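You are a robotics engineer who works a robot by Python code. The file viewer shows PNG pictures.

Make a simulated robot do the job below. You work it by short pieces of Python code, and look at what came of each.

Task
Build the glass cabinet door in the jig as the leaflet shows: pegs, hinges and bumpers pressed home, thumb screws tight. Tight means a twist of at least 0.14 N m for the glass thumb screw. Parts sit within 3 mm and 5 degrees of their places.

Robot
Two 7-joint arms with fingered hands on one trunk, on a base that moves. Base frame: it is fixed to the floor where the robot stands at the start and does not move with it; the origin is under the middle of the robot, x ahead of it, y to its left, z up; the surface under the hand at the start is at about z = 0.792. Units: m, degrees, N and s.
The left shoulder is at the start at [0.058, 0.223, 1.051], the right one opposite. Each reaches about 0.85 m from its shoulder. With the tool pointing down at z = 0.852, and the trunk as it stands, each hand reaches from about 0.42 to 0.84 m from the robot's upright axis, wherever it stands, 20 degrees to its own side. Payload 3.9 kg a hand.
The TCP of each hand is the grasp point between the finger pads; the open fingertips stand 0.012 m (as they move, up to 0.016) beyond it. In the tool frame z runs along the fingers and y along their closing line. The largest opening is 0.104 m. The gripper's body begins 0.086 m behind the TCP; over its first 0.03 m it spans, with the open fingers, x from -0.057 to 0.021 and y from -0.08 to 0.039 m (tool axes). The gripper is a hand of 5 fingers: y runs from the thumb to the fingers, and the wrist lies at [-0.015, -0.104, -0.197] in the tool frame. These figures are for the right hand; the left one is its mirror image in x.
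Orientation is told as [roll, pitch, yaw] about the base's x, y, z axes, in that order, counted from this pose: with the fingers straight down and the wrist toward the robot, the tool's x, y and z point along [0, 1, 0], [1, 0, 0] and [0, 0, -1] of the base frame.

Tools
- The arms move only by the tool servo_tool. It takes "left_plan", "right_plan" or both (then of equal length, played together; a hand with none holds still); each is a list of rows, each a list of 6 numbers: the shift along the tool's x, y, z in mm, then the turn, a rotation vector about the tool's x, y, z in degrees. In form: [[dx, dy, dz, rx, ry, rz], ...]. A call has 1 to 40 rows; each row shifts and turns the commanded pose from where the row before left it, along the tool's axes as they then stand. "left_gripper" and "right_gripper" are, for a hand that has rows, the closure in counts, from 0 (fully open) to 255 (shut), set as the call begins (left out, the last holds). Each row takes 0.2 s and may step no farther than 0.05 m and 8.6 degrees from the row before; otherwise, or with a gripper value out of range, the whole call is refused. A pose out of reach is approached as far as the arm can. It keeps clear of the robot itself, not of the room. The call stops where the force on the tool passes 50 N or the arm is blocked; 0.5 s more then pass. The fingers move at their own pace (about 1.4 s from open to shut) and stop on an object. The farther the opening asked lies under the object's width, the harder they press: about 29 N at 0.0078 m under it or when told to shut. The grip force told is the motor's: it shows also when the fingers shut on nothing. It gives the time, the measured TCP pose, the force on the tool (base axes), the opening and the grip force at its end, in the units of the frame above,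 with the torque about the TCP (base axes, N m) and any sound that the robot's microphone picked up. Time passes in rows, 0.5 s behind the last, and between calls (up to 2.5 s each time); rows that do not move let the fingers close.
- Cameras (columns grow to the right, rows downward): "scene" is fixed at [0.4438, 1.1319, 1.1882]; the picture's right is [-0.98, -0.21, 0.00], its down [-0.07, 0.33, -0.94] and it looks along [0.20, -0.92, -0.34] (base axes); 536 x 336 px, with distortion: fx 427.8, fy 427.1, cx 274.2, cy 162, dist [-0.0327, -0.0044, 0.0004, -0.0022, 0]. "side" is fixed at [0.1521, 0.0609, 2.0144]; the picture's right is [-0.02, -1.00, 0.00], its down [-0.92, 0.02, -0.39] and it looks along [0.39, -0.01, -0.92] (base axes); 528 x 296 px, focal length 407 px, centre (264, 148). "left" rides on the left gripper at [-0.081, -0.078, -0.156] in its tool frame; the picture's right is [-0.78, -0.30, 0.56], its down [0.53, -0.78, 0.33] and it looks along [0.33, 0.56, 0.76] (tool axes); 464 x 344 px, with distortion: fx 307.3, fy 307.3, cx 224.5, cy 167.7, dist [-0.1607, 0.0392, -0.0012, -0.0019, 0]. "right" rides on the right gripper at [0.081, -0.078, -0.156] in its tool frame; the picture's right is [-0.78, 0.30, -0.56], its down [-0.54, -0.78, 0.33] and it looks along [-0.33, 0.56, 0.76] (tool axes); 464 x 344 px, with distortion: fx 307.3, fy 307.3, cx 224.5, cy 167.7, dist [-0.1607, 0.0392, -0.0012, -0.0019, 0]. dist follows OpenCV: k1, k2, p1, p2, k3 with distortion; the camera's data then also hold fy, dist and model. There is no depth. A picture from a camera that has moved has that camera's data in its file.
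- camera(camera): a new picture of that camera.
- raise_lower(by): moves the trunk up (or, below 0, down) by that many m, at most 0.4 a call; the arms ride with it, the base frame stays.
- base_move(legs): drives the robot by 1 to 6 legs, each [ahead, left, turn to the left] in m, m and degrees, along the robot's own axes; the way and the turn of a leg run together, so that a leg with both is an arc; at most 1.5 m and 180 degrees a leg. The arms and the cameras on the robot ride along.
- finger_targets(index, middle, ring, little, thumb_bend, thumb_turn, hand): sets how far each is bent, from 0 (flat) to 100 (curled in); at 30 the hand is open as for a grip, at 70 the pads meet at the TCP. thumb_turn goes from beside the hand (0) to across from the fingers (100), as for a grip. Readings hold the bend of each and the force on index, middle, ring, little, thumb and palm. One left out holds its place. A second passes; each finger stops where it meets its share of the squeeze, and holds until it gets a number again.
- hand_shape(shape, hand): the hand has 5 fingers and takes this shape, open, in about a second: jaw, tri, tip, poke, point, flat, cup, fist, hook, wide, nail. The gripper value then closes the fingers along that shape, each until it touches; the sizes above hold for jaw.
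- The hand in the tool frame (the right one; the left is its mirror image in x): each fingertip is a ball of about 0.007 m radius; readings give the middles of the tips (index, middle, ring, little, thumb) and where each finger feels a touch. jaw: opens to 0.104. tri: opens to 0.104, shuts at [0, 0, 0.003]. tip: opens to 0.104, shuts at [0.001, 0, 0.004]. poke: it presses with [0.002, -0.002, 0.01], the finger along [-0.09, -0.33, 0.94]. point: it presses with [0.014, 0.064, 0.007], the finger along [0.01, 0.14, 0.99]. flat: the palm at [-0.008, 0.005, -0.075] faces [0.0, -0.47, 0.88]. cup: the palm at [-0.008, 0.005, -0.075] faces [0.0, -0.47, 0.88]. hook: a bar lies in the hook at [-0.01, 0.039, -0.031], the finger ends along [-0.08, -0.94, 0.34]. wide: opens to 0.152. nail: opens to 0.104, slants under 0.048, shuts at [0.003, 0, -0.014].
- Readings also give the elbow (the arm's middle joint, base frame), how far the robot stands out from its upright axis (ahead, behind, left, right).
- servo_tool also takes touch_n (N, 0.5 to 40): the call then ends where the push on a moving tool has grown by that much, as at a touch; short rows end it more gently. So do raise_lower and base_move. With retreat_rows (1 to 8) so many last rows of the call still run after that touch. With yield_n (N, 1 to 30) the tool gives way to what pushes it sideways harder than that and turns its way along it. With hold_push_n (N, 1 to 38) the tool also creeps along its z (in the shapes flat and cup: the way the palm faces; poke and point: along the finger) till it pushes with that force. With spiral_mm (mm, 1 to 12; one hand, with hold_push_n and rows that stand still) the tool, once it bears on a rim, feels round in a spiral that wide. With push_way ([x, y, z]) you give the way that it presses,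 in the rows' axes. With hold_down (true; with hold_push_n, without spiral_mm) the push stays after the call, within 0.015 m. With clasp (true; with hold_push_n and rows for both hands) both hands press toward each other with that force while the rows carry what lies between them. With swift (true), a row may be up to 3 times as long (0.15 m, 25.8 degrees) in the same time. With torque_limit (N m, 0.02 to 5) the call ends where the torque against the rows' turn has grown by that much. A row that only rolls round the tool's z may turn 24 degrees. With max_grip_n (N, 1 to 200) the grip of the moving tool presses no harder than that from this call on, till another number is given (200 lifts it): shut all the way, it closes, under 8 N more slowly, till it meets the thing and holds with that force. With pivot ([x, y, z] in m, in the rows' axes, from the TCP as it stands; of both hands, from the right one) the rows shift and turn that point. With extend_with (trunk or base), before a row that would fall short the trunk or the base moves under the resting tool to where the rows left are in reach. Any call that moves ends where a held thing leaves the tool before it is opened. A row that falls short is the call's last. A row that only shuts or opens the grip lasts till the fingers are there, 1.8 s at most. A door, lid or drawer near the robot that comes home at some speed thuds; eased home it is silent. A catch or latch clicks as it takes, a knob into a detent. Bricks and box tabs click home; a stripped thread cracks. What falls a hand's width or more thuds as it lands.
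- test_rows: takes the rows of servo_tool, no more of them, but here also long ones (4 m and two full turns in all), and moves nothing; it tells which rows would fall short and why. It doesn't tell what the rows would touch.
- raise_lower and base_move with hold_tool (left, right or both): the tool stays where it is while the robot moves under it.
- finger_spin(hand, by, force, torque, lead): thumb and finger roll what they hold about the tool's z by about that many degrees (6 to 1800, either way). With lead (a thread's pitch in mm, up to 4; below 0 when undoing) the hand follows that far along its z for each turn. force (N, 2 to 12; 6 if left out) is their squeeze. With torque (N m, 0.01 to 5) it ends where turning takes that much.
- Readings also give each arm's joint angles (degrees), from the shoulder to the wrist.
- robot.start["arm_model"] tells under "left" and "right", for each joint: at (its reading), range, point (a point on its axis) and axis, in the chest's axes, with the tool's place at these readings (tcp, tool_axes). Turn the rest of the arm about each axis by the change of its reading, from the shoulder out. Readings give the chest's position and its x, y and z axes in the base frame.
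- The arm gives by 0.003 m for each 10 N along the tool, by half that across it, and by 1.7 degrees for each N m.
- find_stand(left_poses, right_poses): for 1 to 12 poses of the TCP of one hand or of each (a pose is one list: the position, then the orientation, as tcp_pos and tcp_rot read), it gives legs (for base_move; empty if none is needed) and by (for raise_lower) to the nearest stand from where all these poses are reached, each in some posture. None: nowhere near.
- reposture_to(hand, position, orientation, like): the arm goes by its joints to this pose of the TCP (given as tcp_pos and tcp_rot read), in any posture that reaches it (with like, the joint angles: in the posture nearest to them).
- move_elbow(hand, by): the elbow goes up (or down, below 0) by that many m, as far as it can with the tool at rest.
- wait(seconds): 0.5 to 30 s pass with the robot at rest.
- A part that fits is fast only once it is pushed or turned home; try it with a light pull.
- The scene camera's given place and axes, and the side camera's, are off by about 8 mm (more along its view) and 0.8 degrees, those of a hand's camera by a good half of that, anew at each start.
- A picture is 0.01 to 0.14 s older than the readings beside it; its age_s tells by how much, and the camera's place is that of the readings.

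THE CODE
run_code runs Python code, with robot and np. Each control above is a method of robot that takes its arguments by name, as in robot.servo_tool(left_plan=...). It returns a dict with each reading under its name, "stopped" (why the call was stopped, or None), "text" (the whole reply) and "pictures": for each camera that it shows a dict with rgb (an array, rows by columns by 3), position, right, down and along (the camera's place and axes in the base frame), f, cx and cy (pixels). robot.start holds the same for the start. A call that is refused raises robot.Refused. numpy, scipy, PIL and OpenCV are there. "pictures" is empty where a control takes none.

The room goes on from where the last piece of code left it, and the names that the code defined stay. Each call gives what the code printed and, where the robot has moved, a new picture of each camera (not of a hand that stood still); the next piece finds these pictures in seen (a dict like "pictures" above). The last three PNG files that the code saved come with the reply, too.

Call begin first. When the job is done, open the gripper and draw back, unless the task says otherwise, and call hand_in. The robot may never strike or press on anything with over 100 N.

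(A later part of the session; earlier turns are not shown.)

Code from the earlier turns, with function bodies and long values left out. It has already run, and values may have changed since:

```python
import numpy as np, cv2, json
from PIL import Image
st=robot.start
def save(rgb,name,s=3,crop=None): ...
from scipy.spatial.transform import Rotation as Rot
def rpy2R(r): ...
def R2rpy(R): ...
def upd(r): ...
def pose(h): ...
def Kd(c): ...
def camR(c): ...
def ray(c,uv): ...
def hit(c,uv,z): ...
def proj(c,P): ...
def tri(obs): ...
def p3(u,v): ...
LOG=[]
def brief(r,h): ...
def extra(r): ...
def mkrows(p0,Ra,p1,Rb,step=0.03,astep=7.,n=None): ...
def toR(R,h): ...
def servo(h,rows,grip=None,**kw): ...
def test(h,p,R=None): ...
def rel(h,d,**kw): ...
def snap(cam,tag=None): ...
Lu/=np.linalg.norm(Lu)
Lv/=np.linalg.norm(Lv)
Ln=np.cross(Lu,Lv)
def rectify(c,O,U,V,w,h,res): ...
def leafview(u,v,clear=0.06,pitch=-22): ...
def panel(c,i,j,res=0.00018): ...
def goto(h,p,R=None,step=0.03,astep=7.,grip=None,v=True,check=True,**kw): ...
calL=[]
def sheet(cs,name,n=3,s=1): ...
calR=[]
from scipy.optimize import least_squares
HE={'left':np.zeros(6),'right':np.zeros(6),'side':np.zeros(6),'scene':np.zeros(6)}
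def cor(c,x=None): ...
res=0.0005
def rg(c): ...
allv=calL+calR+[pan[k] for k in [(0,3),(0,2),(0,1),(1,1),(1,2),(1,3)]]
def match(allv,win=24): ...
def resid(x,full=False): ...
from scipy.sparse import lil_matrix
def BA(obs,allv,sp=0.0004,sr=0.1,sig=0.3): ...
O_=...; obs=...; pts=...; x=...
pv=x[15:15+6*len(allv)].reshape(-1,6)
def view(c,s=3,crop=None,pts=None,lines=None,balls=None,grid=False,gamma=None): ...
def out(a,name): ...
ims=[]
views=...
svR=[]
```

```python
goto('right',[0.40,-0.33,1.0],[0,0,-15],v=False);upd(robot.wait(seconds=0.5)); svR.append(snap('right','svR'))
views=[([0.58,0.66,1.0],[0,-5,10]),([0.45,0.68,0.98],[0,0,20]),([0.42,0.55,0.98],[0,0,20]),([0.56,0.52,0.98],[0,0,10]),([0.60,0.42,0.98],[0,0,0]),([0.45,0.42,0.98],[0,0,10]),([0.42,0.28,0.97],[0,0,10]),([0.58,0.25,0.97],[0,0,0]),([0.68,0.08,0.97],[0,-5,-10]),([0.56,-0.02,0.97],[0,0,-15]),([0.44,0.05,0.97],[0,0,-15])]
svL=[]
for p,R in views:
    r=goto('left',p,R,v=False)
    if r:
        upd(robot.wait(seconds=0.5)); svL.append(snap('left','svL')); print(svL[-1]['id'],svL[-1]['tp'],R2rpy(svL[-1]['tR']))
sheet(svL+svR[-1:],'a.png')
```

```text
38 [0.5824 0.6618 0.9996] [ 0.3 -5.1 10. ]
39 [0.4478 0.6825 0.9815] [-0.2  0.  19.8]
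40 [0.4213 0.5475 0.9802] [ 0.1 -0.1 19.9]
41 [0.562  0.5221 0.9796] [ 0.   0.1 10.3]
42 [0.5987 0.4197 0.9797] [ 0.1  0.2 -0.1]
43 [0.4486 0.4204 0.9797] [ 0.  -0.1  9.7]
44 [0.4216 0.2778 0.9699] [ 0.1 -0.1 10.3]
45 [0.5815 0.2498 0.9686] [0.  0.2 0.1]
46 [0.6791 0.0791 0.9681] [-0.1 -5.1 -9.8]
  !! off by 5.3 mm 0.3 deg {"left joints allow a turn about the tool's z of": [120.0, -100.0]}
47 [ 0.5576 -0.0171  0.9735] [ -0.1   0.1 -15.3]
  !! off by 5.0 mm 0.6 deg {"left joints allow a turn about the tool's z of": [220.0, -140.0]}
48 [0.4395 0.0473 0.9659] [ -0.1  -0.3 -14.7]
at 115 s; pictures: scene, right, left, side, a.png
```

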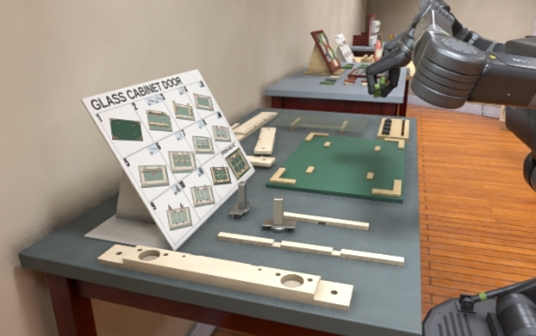

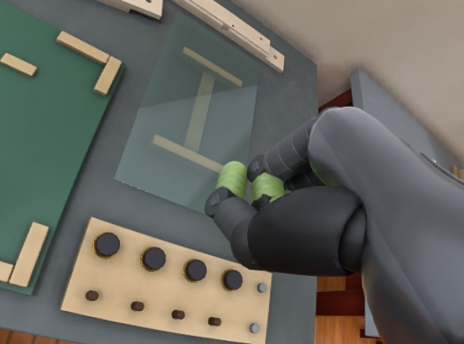

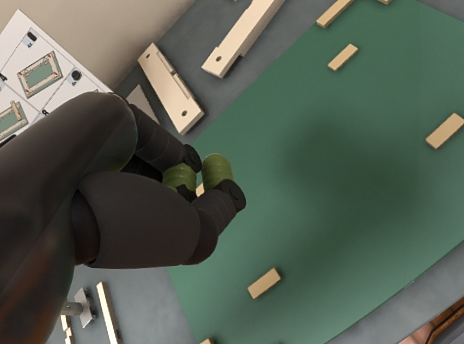

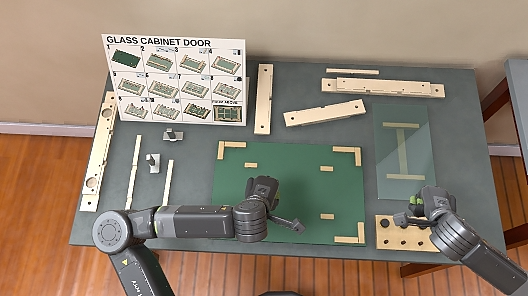

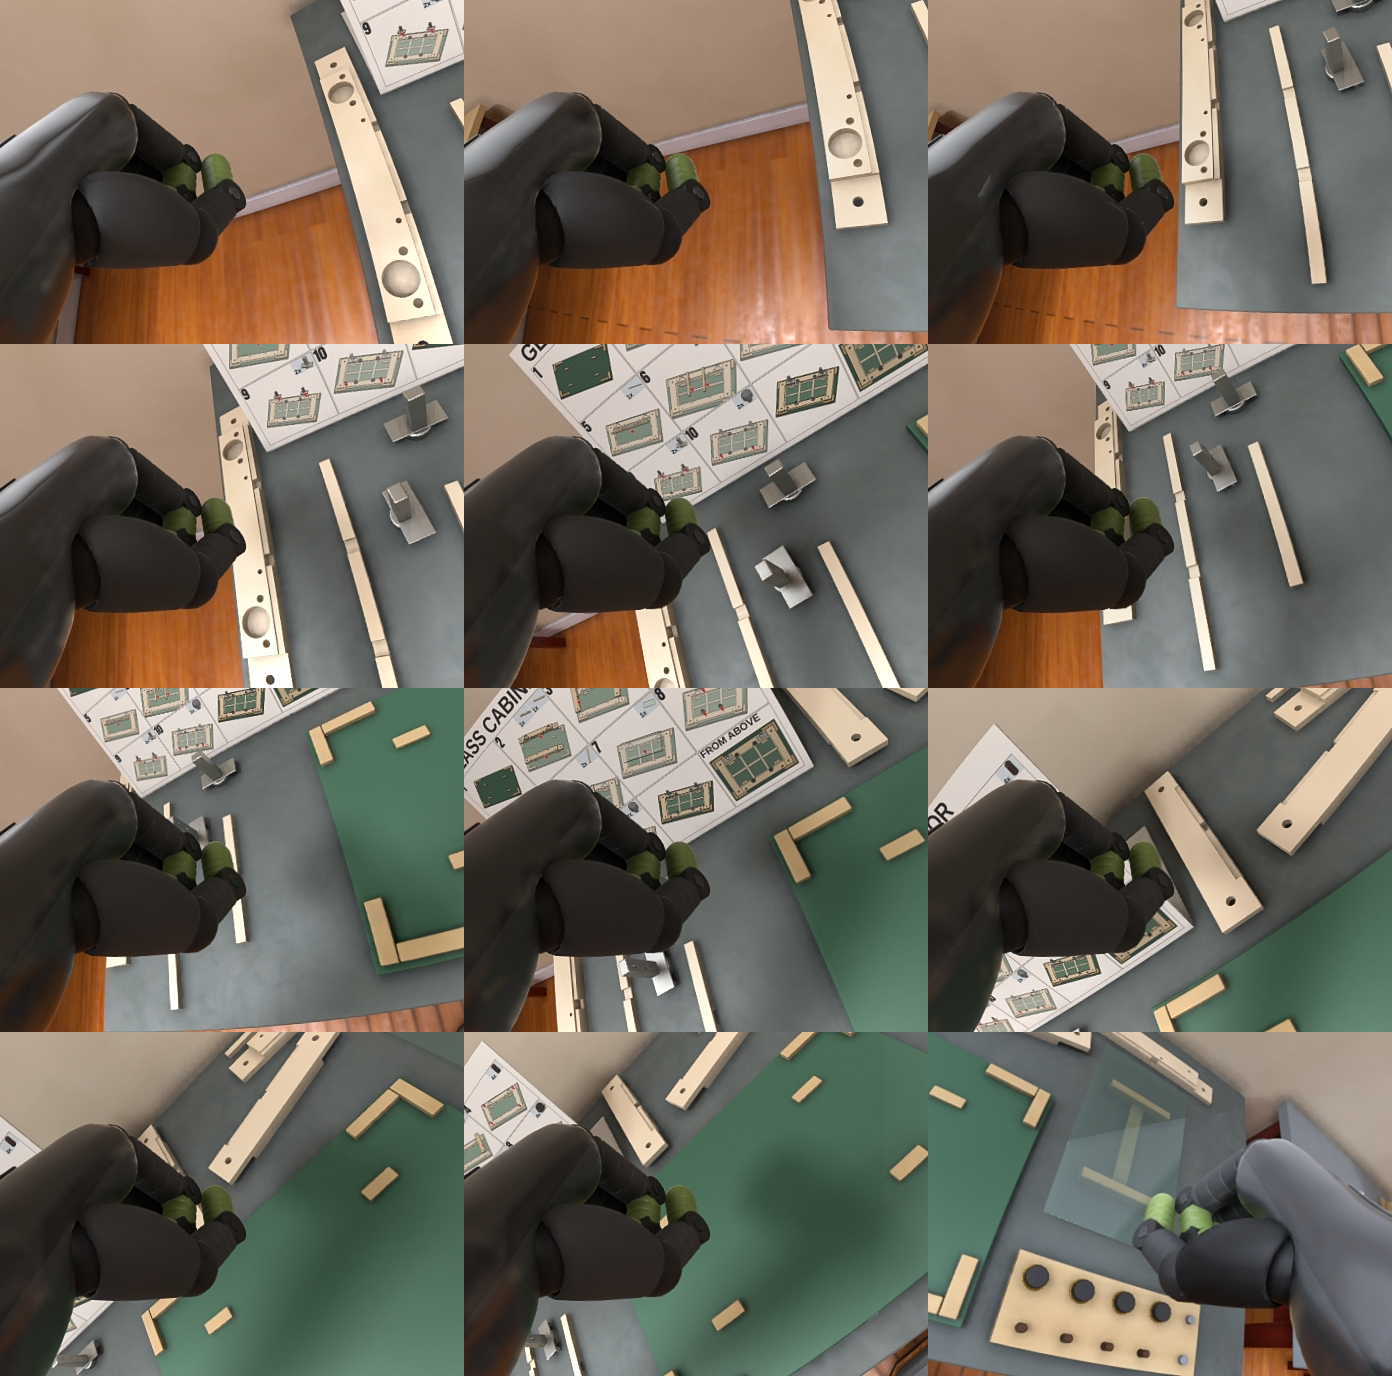

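```python
def ortho(c,cen,size,z,res=0.0004,yaw=0,grid=0.01,label=True,gamma=None):
    # top view: up = +x (turned by yaw), left = +y
    c=cor(c);a=np.radians(yaw);ex=np.array([np.cos(a),np.sin(a),0]);ey=np.array([-np.sin(a),np.cos(a),0])
    sx,sy=size
    O=np.array([cen[0],cen[1],z])+ex*sx/2+ey*sy/2
    im=rectify(c,O,-ey,-ex,sy,sx,res)
    if gamma: im=(255*(im/255.)**gamma).astype(np.uint8)
    im=im.copy()
    if grid:
        ov=im.copy()
        c0=(cen[0],cen[1]) if yaw==0 else (0,0)
        for k in range(int(np.ceil((c0[0]-sx/2)/grid)),int(np.floor((c0[0]+sx/2)/grid))+1):
            Y=int(round((c0[0]+sx/2-k*grid)/res));cv2.line(ov,(0,Y),(im.shape[1],Y),(0,255,255),1)
            if label and (grid/res>=24 or k%2==0): cv2.putText(im,'%d'%round(k*grid*1000),(2,Y-2),0,0.36,(255,0,0),1);cv2.putText(ov,'%d'%round(k*grid*1000),(2,Y-2),0,0.36,(255,0,0),1)
        for k in range(int(np.ceil((c0[1]-sy/2)/grid)),int(np.floor((c0[1]+sy/2)/grid))+1):
            X=int(round((c0[1]+sy/2-k*grid)/res));cv2.line(ov,(X,0),(X,im.shape[0]),(0,255,255),1)
            if label and (grid/res>=40 or k%2==0): cv2.putText(im,'%d'%round(k*grid*1000),(X+1,11),0,0.36,(255,0,0),1);cv2.putText(ov,'%d'%round(k*grid*1000),(X+1,11),0,0.36,(255,0,0),1)
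        im=cv2.addWeighted(im,0.75,ov,0.25,0)
    return im
def blob(c,uv,r=7,dark=True):
    g=cv2.cvtColor(np.asarray(c['rgb']),cv2.COLOR_RGB2GRAY).astype(float)
    u,v=uv
    for it in range(3):
        ui,vi=int(round(u)),int(round(v));y0=max(vi-r,0);x0=max(ui-r,0)
        W=g[y0:vi+r+1,x0:ui+r+1]
        if not dark: W=255-W
        bg=np.percentile(W,80);lo=W.min()
        w=np.clip((bg*0.85+lo*.15-W)/((bg-lo)*0.35),0,1)
        n,lab=cv2.connectedComponents((w>0).astype(np.uint8));yy,xx=np.mgrid[:W.shape[0],:W.shape[1]]
        k=np.unravel_index(np.argmax((bg-W)*np.exp(-((yy+y0-v)**2+(xx+x0-u)**2)/(2*(r/2)**2))),W.shape);w=w*(lab==lab[k])
        u=x0+(w*xx).sum()/w.sum();v=y0+(w*yy).sum()/w.sum()
    return np.array([u,v]),np.sqrt(w.sum()/np.pi)*2
def trib(name,lst,r=7):
    ob=[];ds=[]
    for i,uv in lst:
        q,d=blob(LOG[i],uv,r);ob.append((cor(LOG[i]),q));ds.append(d)
    P_,e=tri(ob);print(name,P_,[list(x) for x in e],'dia',[round(d*((P_-c['position'])@c['along'])/c['f']*1000,1) for d,(c,q) in zip(ds,ob)]);return P_
F={}
F['r1n']=trib('rail1 near',[(25,(39,190)),(46,(302,213)),(35,(183,111)),(36,(209,64))],9)
F['r1f']=trib('rail1 far',[(25,(160,98)),(46,(234,101)),(35,(261,59))],5)
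F['r2l']=trib('rail2 left',[(25,(135,233)),(46,(358,136)),(34,(45,16)),(47,(227,129)),(36,(260,104))],7)
F['r2r']=trib('rail2 right',[(25,(281,307)),(26,(173,264)),(27,(18,199)),(34,(198,101))],8)
F['sBl']=trib('stileB left',[(26,(139,168)),(34,(175,33))],6)
F['sBr']=trib('stileB right',[(28,(154,159)),(29,(208,100)),(30,(187,8))],6)
F['sAn']=trib('stileA near',[(39,(394,201)),(40,(275,202)),(41,(270,335))],8)
F['sAf']=trib('stileA far',[(38,(333,64)),(41,(234,77))],5)
for a,b in(('r1n','r1f'),('r2l','r2r'),('sBl','sBr'),('sAn','sAf')):
    d=F[b]-F[a];print(a,np.linalg.norm(d),np.degrees(np.arctan2(d[1],d[0])),(F[a]+F[b])/2)
```

```text
rail1 near [0.7356 0.0578 0.8008] [[np.float64(-0.2), np.float64(-0.0)], [np.float64(0.1), np.float64(0.3)], [np.float64(-0.1), np.float64(-0.8)], [np.float64(0.4), np.float64(0.7)]] dia [np.float64(10.1), np.float64(10.3), np.float64(9.4), np.float64(8.9)]
rail1 far [0.9589 0.0429 0.7963] [[np.float64(0.2), np.float64(-0.2)], [np.float64(0.3), np.float64(0.3)], [np.float64(0.1), np.float64(-0.1)]] dia [np.float64(9.1), np.float64(9.4), np.float64(9.4)]
rail2 left [ 0.7655 -0.0425  0.7983] [[np.float64(-0.1), np.float64(-0.4)], [np.float64(-0.2), np.float64(0.5)], [np.float64(-0.2), np.float64(-0.8)], [np.float64(-0.3), np.float64(-0.4)], [np.float64(-0.0), np.float64(1.1)]] dia [np.float64(10.1), np.float64(9.8), np.float64(9.0), np.float64(9.3), np.float64(8.6)]
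rail2 right [ 0.804  -0.2595  0.7978] [[np.float64(-0.4), np.float64(-0.1)], [np.float64(-0.1), np.float64(1.6)], [np.float64(0.2), np.float64(-1.8)], [np.float64(0.2), np.float64(0.0)]] dia [np.float64(9.4), np.float64(10.0), np.float64(10.0), np.float64(9.3)]
stileB left [ 0.9031 -0.1767  0.7835] [[np.float64(-0.1), np.float64(-0.0)], [np.float64(0.1), np.float64(0.0)]] dia [np.float64(9.8), np.float64(8.7)]
stileB right [ 0.8674 -0.5453  0.7891] [[np.float64(-0.0), np.float64(0.0)], [np.float64(0.5), np.float64(-0.0)], [np.float64(-0.4), np.float64(0.1)]] dia [np.float64(9.5), np.float64(9.0), np.float64(8.4)]
stileA near [0.4922 0.5938 0.7909] [[np.float64(0.2), np.float64(0.4)], [np.float64(0.1), np.float64(-0.2)], [np.float64(-0.3), np.float64(-0.1)]] dia [np.float64(10.3), np.float64(10.1), np.float64(9.7)]
stileA far [0.8599 0.569  0.7913] [[np.float64(0.0), np.float64(0.1)], [np.float64(-0.0), np.float64(-0.1)]] dia [np.float64(8.9), np.float64(8.6)]
r1n 0.2239111033629219 -3.8246768493279233 [0.8473 0.0504 0.7985]
r2l 0.22034347014727884 -79.94027015424604 [ 0.7848 -0.151   0.7981]
sBl 0.37039651049435357 -95.52701765512217 [ 0.8853 -0.361   0.7863]
sAn 0.36858510636312736 -3.8557177757244 [0.676  0.5814 0.7911]
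at 115 s; pictures: none, as the robot has not moved
```

```python
np.set_printoptions(legacy='1.25')
a=np.hstack([ortho(LOG[i],(0.676,0.5814),(0.45,0.08),0.80,0.0004,yaw=-3.86,gamma=1.6) for i in(38,39,40,41)]+[ortho(LOG[i],(0.8473,0.0504),(0.45,0.08),0.80,0.0004,yaw=-3.82,gamma=1.6) for i in(25,46)])
out(a,'a.png')
out(view(LOG[38],4,(280,20,464,344),gamma=1.6,grid=20),'b.png')
out(view(LOG[25],5,(0,60,310,344),gamma=1.6,grid=20),'c.png')
```

```text
at 115 s; pictures: a.png, b.png, c.png
```

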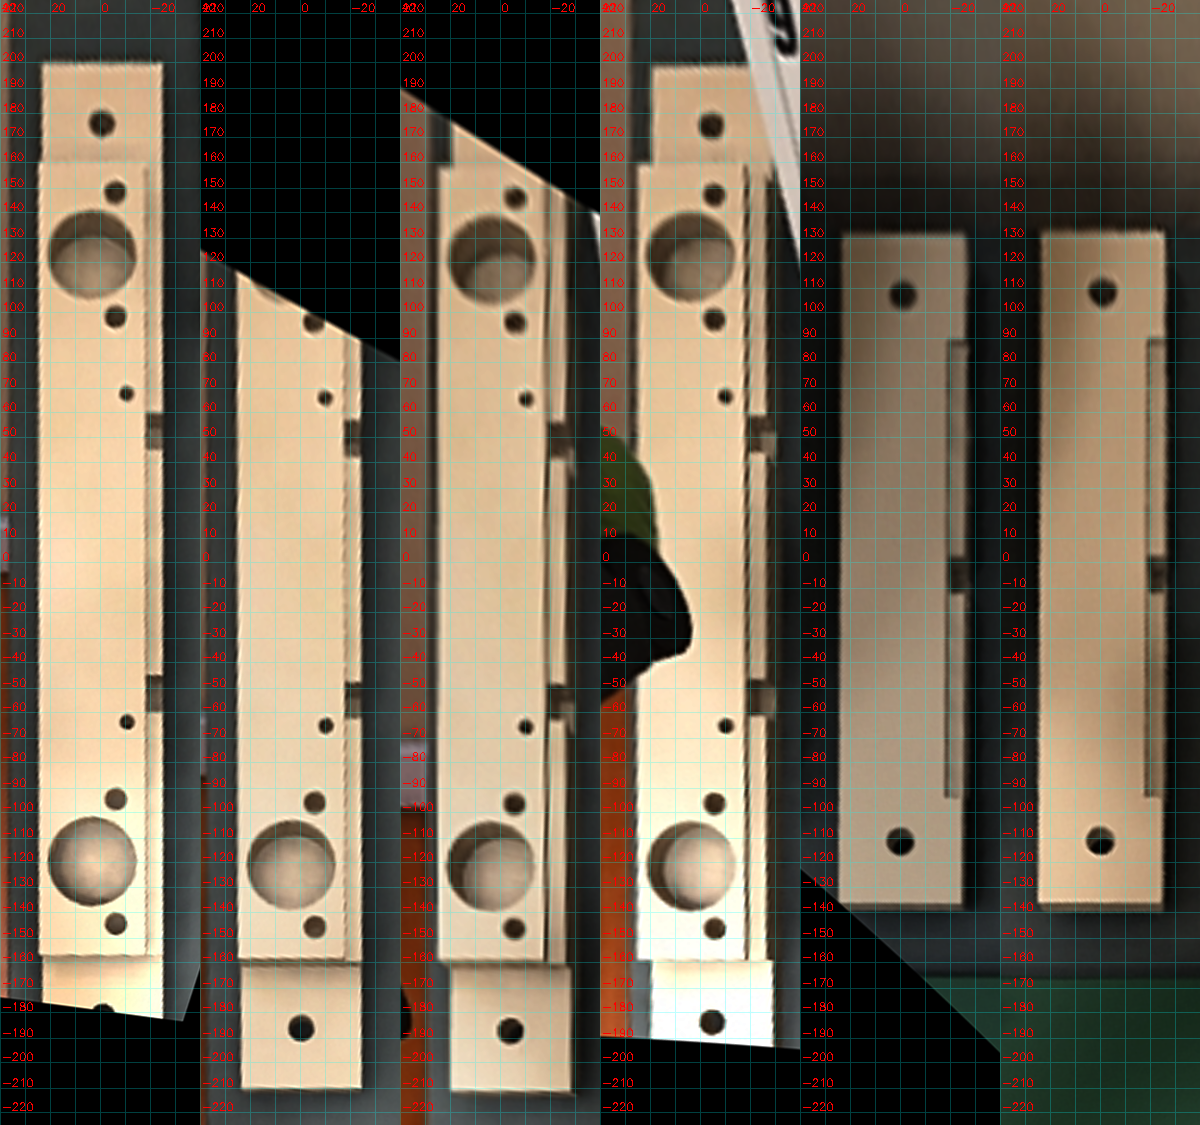

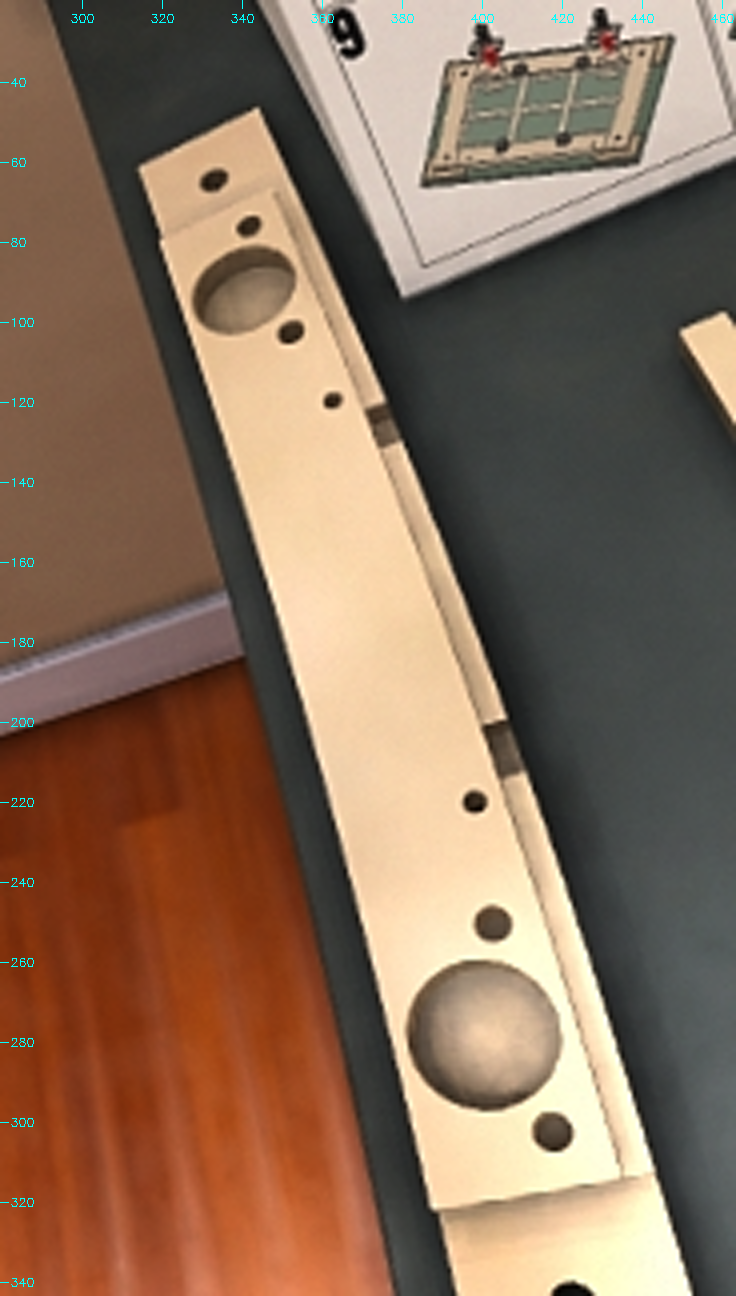

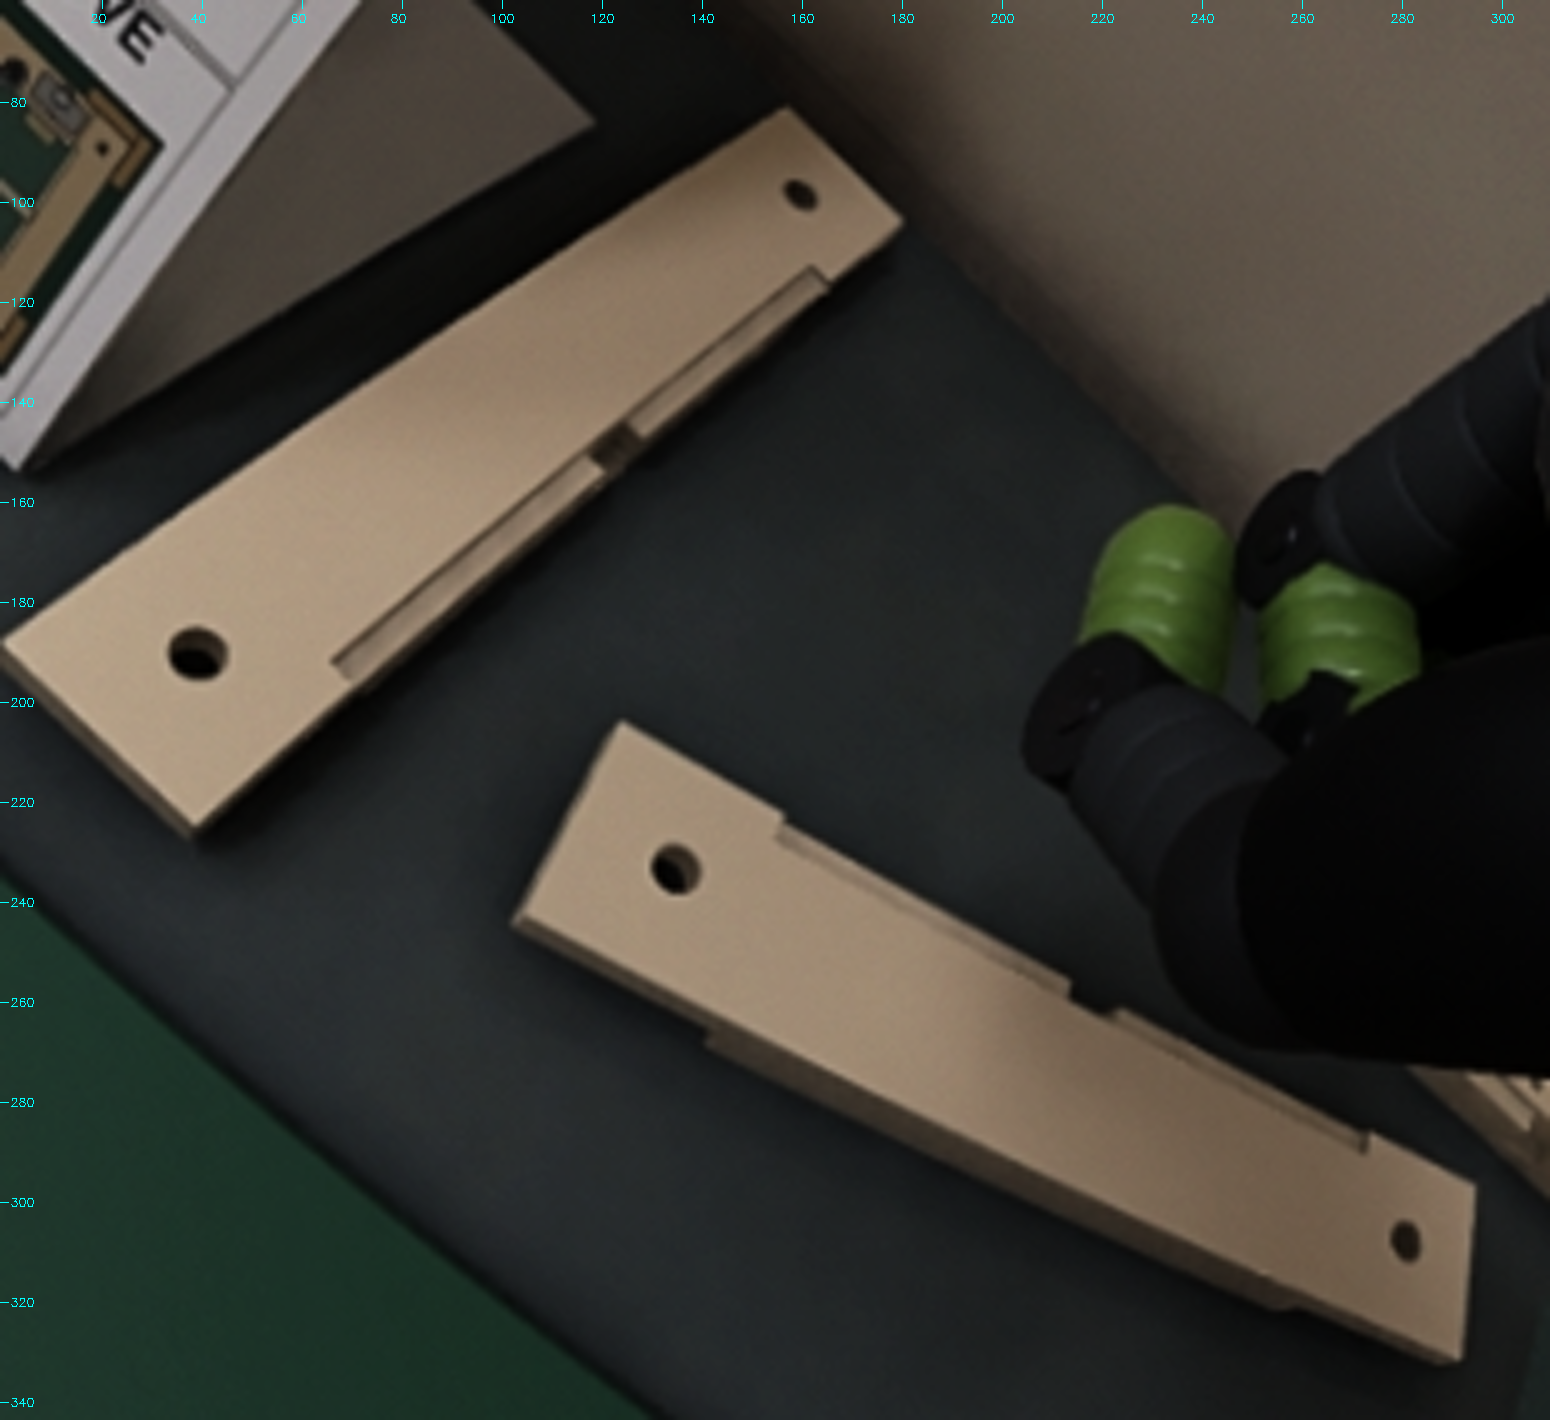

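```python
from scipy.ndimage import map_coordinates
def Rz(a):
    a=np.radians(a);return np.array([[np.cos(a),-np.sin(a),0],[np.sin(a),np.cos(a),0],[0,0,1]])
def tri_uv(name,lst):
    P_,e=tri([(cor(LOG[i]),uv) for i,uv in lst]);print(name,P_,[list(x) for x in e]);return P_
ims=[]
for (cen,ids) in (((0.67,0.17),(45,44,35,47)),((0.64,-0.20),(34,33,47,37)),((0.40,0.18),(44,48,36,35)),((0.38,-0.21),(33,37,48,36))):
    ims.append(np.hstack([ortho(LOG[i],cen,(0.14,0.16),0.802,0.0005) for i in ids]))
out(np.vstack(ims),'a.png')
```

```text
at 115 s; pictures: a.png
```

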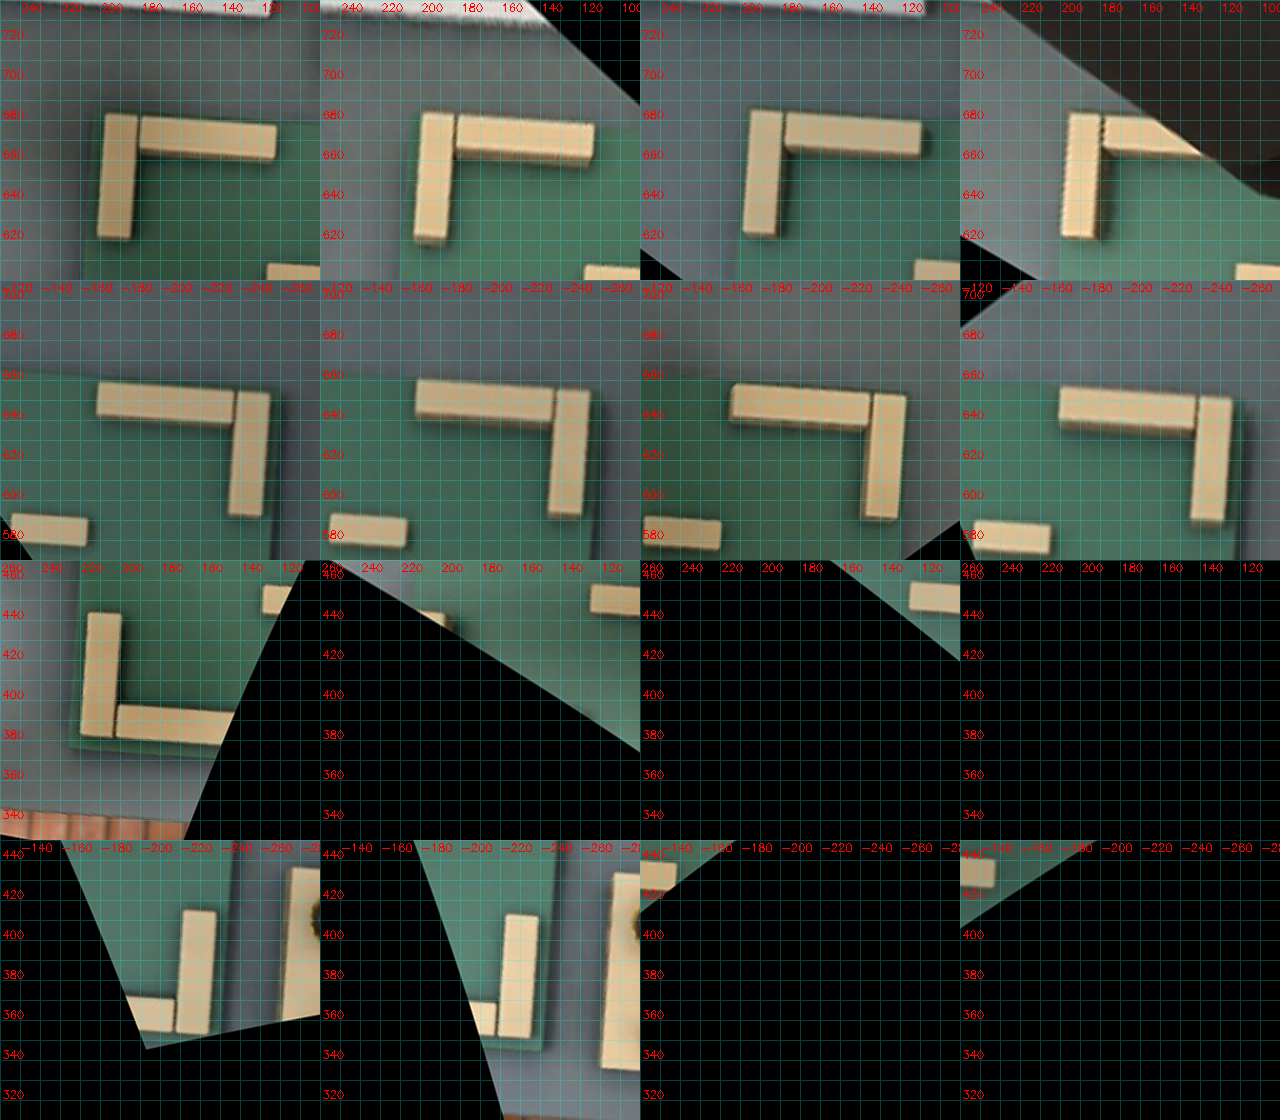

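```python
def handmask(c):
    a=np.asarray(c['rgb']).astype(int);return None
def rect_edges(x0,x1,y0,y1,z,sides='+x-x+y-y',h=0.01):
    E=[]
    if '+x' in sides:E.append(([x1,y0,z],[x1,y1,z],[1,0,0],h))
    if '-x' in sides:E.append(([x0,y0,z],[x0,y1,z],[-1,0,0],h))
    if '+y' in sides:E.append(([x0,y1,z],[x1,y1,z],[0,1,0],h))
    if '-y' in sides:E.append(([x0,y0,z],[x1,y0,z],[0,-1,0],h))
    return E
def circ_edges(x,y,z,r,n=12,hole=True):
    E=[];r=r/np.cos(np.pi/n)
    for k in range(n):
        a0,a1=2*np.pi*k/n,2*np.pi*(k+1)/n;m=(a0+a1)/2;s=-1 if hole else 1
        E.append(([x+r*np.cos(a0),y+r*np.sin(a0),z],[x+r*np.cos(a1),y+r*np.sin(a1),z],[s*np.cos(m),s*np.sin(m),0],0.0))
    return E
def samples(E,ns=None,sp=0.005):
    Pp=[];N=[];T=[];Hh=[];ns2=[]
    for k,(a,b,n,h) in enumerate(E):
        a=np.array(a,float);b=np.array(b,float);L=np.linalg.norm(b-a)
        m=ns[k] if ns else max(1,int((L-0.003)/sp));ns2.append(m)
        t=(np.arange(m)+.5)/m
        Pp.append(a+t[:,None]*(b-a));N.append(np.tile(n,(m,1)));T.append(np.tile((b-a)/L,(m,1)));Hh.append(np.full(m,h))
    return np.vstack(Pp),np.vstack(N).astype(float),np.vstack(T),np.concatenate(Hh),ns2
def place(q,tilt=None):
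    R=Rz(q[3])
    if tilt is not None: R=R@Rot.from_euler('xy',tilt,degrees=True).as_matrix()
    return np.array(q[:3]),R
def fitedges(model,q0,views,sig,ranges=(5,4,3,2,1.5,1.5),thr=10,pv=0.0005,chan=0,v=True,tilt=False,minin=90,pol=1):
    # q = x,y,z,yaw,(roll,pitch),dims...; sig = prior sd of each (0: fixed)
    q0=np.array(q0,float);sig=np.array(sig,float);fr=np.where(sig>0)[0];q=q0.copy()
    nd=6 if tilt else 4
    cs=[cor(LOG[i] if isinstance(i,(int,np.integer)) else i) for i in views]
    G=[np.asarray(c['rgb'])[...,chan].astype(float) for c in cs]
    ns=samples(model(*q[nd:]))[4];off=np.zeros((len(cs),3))
    def world(q):
        Pp,N,T,Hh,_=samples(model(*q[nd:]),ns);o,R=place(q,q[4:6] if tilt else None);return o+Pp@R.T,N@R.T,T@R.T,Hh
    for rg_ in ranges:
        W,N,T,Hh=world(q);ob=[]
        for i,c in enumerate(cs):
            Wi=W+off[i];uv=proj(c,Wi);t=proj(c,Wi+T*0.001)-uv;no=proj(c,Wi+N*0.001)-uv
            ok=(uv[:,0]>8)&(uv[:,0]<G[i].shape[1]-8)&(uv[:,1]>8)&(uv[:,1]<G[i].shape[0]-8)
            t/=np.linalg.norm(t,axis=1,keepdims=True)+1e-9;n=np.c_[t[:,1],-t[:,0]];n*=np.sign((n*no).sum(1))[:,None]
            sw=((proj(c,Wi-np.c_[0*Hh,0*Hh,Hh])-uv)*n).sum(1)
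            ok&=(sw<0.6)|((sw>rg_+2.0))
            s=np.arange(-rg_-2,rg_+2.01,0.25)
            pr=sum(map_coordinates(G[i],[uv[:,1,None]+s*n[:,1,None]+k*t[:,1,None],uv[:,0,None]+s*n[:,0,None]+k*t[:,0,None]],order=1,mode='nearest') for k in(-.8,0,.8))/3
            g=(pr[:,:-6]-pr[:,6:])*pol;sc=s[3:-3];m=np.abs(sc)<=rg_
            k=np.argmax(np.where(m,g*(1-0.3*(sc/rg_)**2),-1e9),1);ar=np.arange(len(k));gm=g[ar,k]
            ok&=(gm>thr)&(np.abs(sc[k])<rg_-0.1)&(pr[ar,np.maximum(k+3-5,0)]>minin)
            wt=np.clip(g-0.5*gm[:,None],0,None)*(np.abs(sc-sc[k][:,None])<1.3);d=(wt*sc).sum(1)/(wt.sum(1)+1e-9)
            ob.append((np.where(ok)[0],(uv+d[:,None]*n)[ok],n[ok]))
        def f(x):
            qq=q0.copy();qq[fr]=q0[fr]+x[:len(fr)]*sig[fr];of=x[len(fr):].reshape(-1,3)*pv;W=world(qq)[0]
            e=np.concatenate([((proj(c,W[k]+of[i])-u)*n).sum(1) if len(k) else [] for i,(c,(k,u,n)) in enumerate(zip(cs,ob))])
            e=e/0.5;return np.r_[np.sign(e)*np.sqrt(np.log1p(e*e)) if rg_<3.5 else np.sign(e)*np.sqrt(2*(np.sqrt(1+e*e)-1)),x*2]
        x=least_squares(f,np.r_[(q-q0)[fr]/sig[fr],off.ravel()/pv],max_nfev=15).x
        q=q0.copy();q[fr]=q0[fr]+x[:len(fr)]*sig[fr];off=x[len(fr):].reshape(-1,3)*pv
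    e=f(x)[:-len(x)]
    if v: print('fit',q.round(4),'n',[len(o[0]) for o in ob],'med',np.median(np.abs(e)*.5).round(2),'offs',np.abs(off).max(1).round(4)*1000)
    return q
def wire(model,q,tilt=False):
    nd=6 if tilt else 4
    o,R=place(q,q[4:6] if tilt else None);return [[o+R@np.array(a),o+R@np.array(b)] for a,b,_,_ in model(*q[nd:])]
# frames: door x across the stiles (away from robot), y along the stiles
def jigM(A,B,C,w,yc):
    E=[]
    for sx in(1,-1):
        for sy in(1,-1):
            xs=sorted([sx*B,sx*(B+w)]);ys=sorted([sy*(A-0.066),sy*(A-0.003)]);E+=rect_edges(*xs,*ys,0,'+x-x')
            xs=sorted([sx*(B-0.043),sx*(B+w-.002)]);ys=sorted([sy*A,sy*(A+w)]);E+=rect_edges(*xs,*ys,0,'+y-y')
            xs=sorted([sx*C,sx*(C-w+.002)]);ys=sorted([sy*(yc-.018),sy*(yc+.018)]);E+=rect_edges(*xs,*ys,0,'+x-x')
    return E
jv=[33,34,35,36,37,44,45,46,47,48]+[c['id'] for c in calR[-2:]]+[calL[-1]['id']]
JQ=fitedges(jigM,[0.5165,-0.0105,0.802,-3.7,0.2115,0.1365,0.0835,0.016,0.12],jv,[.005,.005,.005,2,.003,.003,.003,.002,0])
sheet([view(LOG[i],2,lines=wire(jigM,JQ)) for i in(34,44,36,47)],'a.png',2)
```

```text
fit [ 0.5189 -0.0177  0.798  -4.0223  0.2112  0.1364  0.0832  0.0166  0.12  ] n [76, 40, 98, 66, 76, 86, 40, 18, 91, 38, 22, 28, 22] med 0.14 offs [0.9 0.1 0.6 0.8 0.7 0.5 1.1 0.2 0.7 0.5 0.1 0.5 0.5]
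at 115 s; pictures: a.png
```

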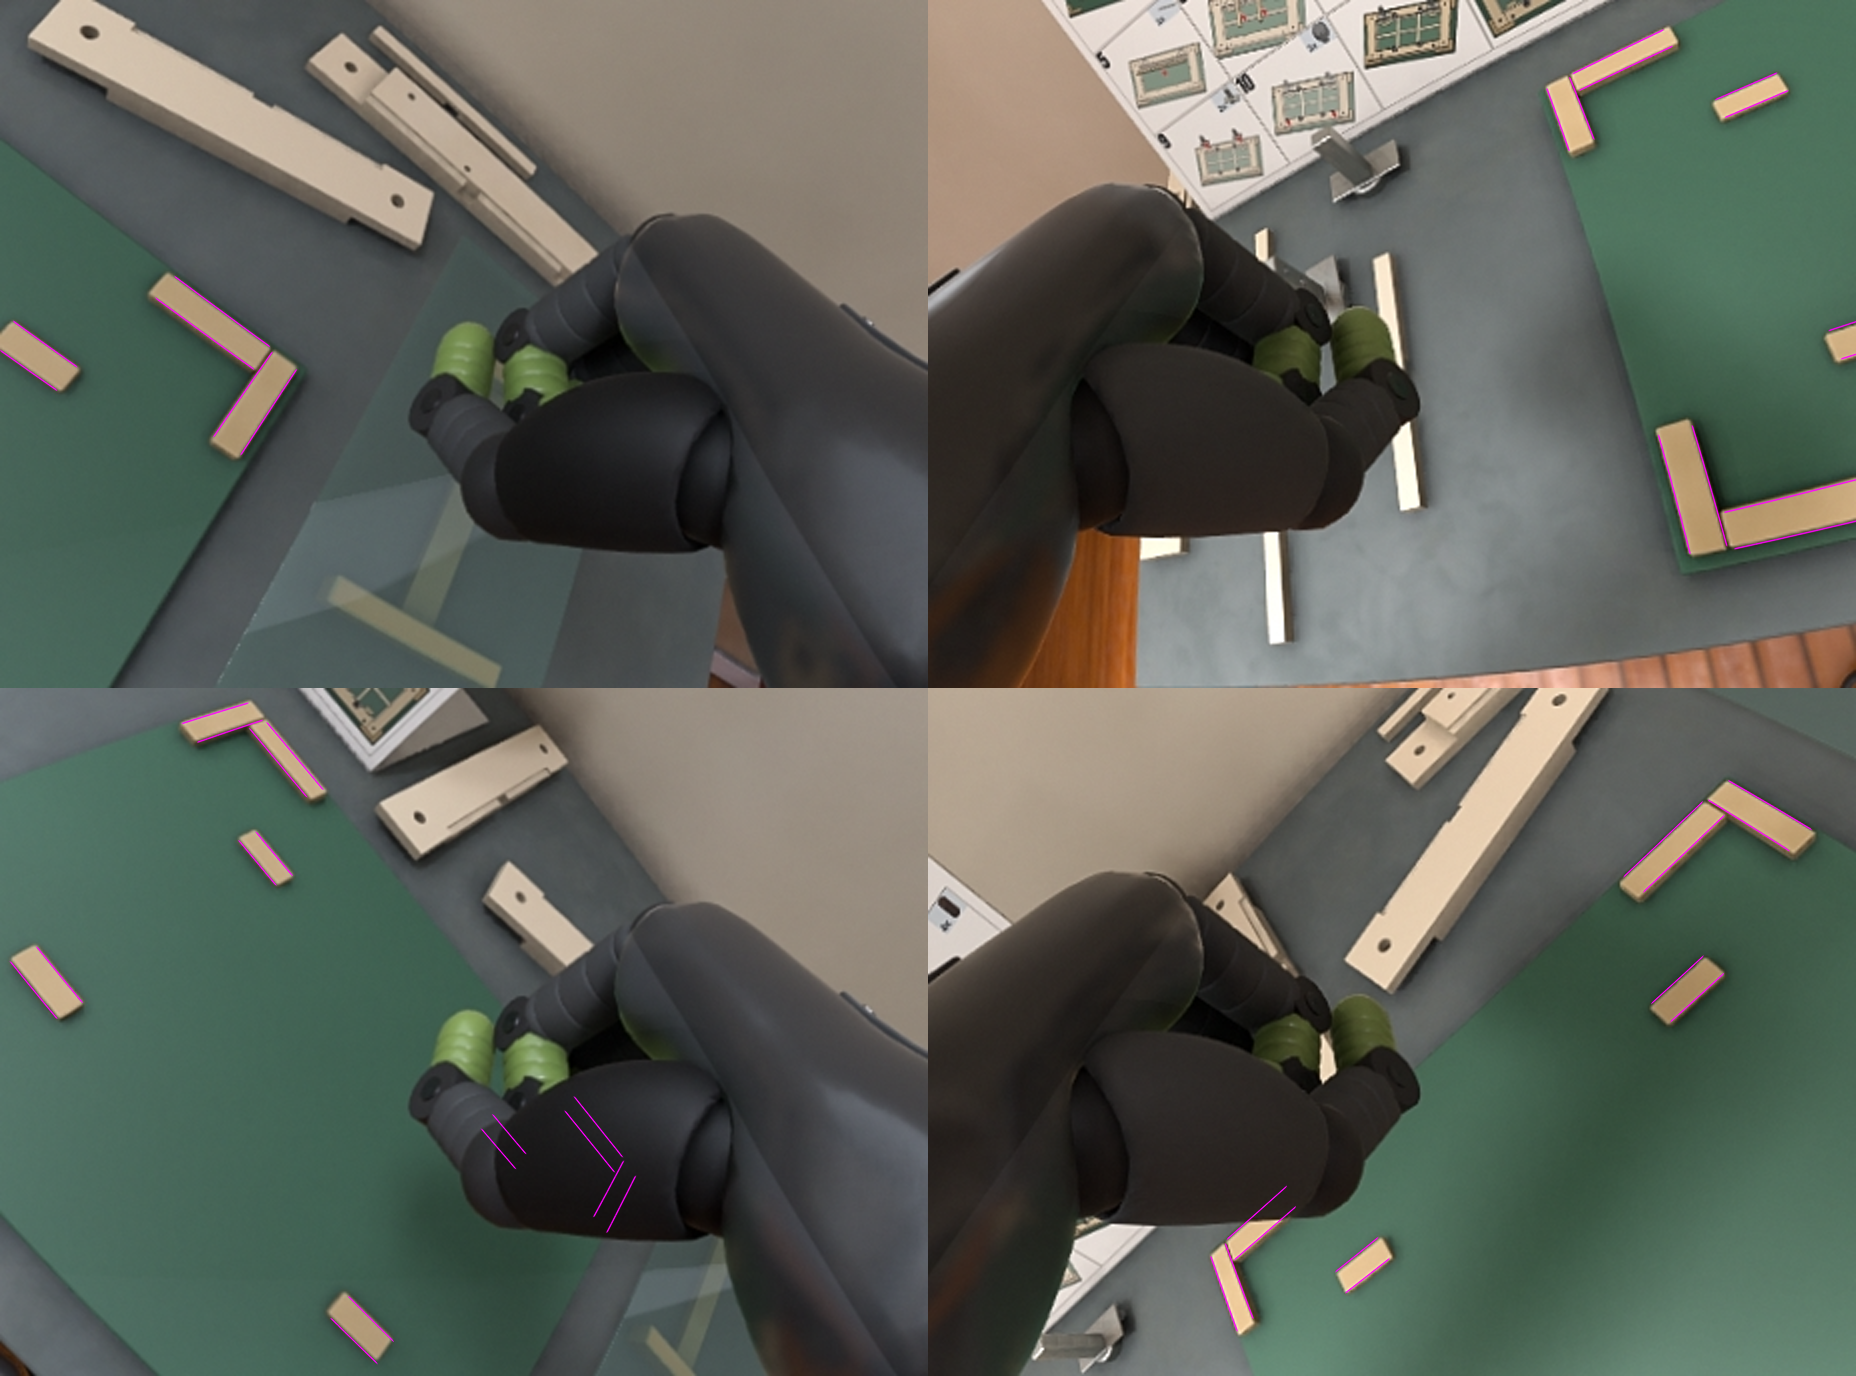

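```python
def stileM(W,Lb,L,hl):
    E=rect_edges(-W+0.007,W,-Lb,Lb,0,'+x',0.02)+rect_edges(-W+0.007,W,-Lb,Lb,0,'+y-y',0.01)
    for y0,y1 in((-Lb,-0.062),(-0.045,0.045),(0.062,Lb)): E+=rect_edges(-W,W,y0,y1,-0.004,'-x',0.016)
    for s in(1,-1):
        ys=sorted([s*(Lb+0.012),s*L]);E+=rect_edges(-W,W,*ys,-hl,'+x-x'+('+y' if s>0 else '-y'),0.01)
        E+=circ_edges(0,s*0.185,-hl,0.005)+circ_edges(-0.010,s*0.066,0,0.003,8)
    return E
def railM(W,L):
    E=rect_edges(-W,W,-0.083,0.083,0,'+x',0.02)+rect_edges(-W,W,-L,L,0,'+y-y',0.01)
    for s in(1,-1):
        E+=rect_edges(-W,W,*sorted([s*0.094,s*L]),0,'+x-x',0.01)+circ_edges(0,s*0.11,0,0.005)
        E+=rect_edges(-W,W,*sorted([s*0.01,s*0.083]),-0.004,'-x',0.016)
    return E
def barM(W,L,h=0.01): return rect_edges(-W,W,-L,L,0,h=h)
sg=[.004,.004,.003,2]
QA=fitedges(stileM,[0.676,0.5814,0.80,86.1,0.025,0.16,0.21,0.01],[38,39,40,41,42,43],sg+[.001]*4)
QB=fitedges(stileM,[0.885,-0.361,0.80,-5.5,0.025,0.16,0.21,0.01],[26,27,28,29,33,34],sg+[.001]*4)
Q1=fitedges(railM,[0.846,0.0504,0.80,86.2,0.025,0.135],[25,35,36,46,48,calR[0]['id']],sg+[.001]*2)
Q2=fitedges(railM,[0.784,-0.151,0.80,190,0.025,0.135],[25,26,27,34,46,47,calR[0]['id']],sg+[.001]*2)
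sheet([view(LOG[i],2,lines=wire(stileM,QA)+wire(stileM,QB)+wire(railM,Q1)+wire(railM,Q2)) for i in(38,25,27,28)],'a.png',2)
out(np.hstack([ortho(LOG[i],(0.57,0.42),(0.46,0.2),0.79,0.0005) for i in(40,42,43)]),'b.png')
out(np.hstack([ortho(LOG[i],(0.65,-0.38),(0.68,0.3),0.805,0.0007,grid=0.02,gamma=0.8) for i in(29,32,37,33)]),'c.png')
```

```text
fit [ 0.6772  0.5818  0.7997 86.1531  0.0249  0.1589  0.2098  0.01  ] n [183, 130, 147, 167, 42, 95] med 0.08 offs [0.6 0.1 0.2 0.3 0.3 0.4]
fit [ 0.8829 -0.361   0.7988 -4.6536  0.025   0.1593  0.21    0.0102] n [142, 121, 110, 124, 139, 132] med 0.08 offs [1.1 1.5 0.2 0.3 1.1 0.5]
fit [ 0.8467  0.0501  0.7989 85.9041  0.0251  0.1347] n [77, 130, 88, 95, 88, 79] med 0.09 offs [0.3 1.1 1.1 0.1 0.2 0.2]
fit [  0.7857  -0.1512   0.7976 190.1216   0.0251   0.1352] n [114, 82, 20, 118, 76, 101, 106] med 0.07 offs [0.4 0.9 0.3 0.4 0.1 0.5 0.5]
at 115 s; pictures: a.png, b.png, c.png
```

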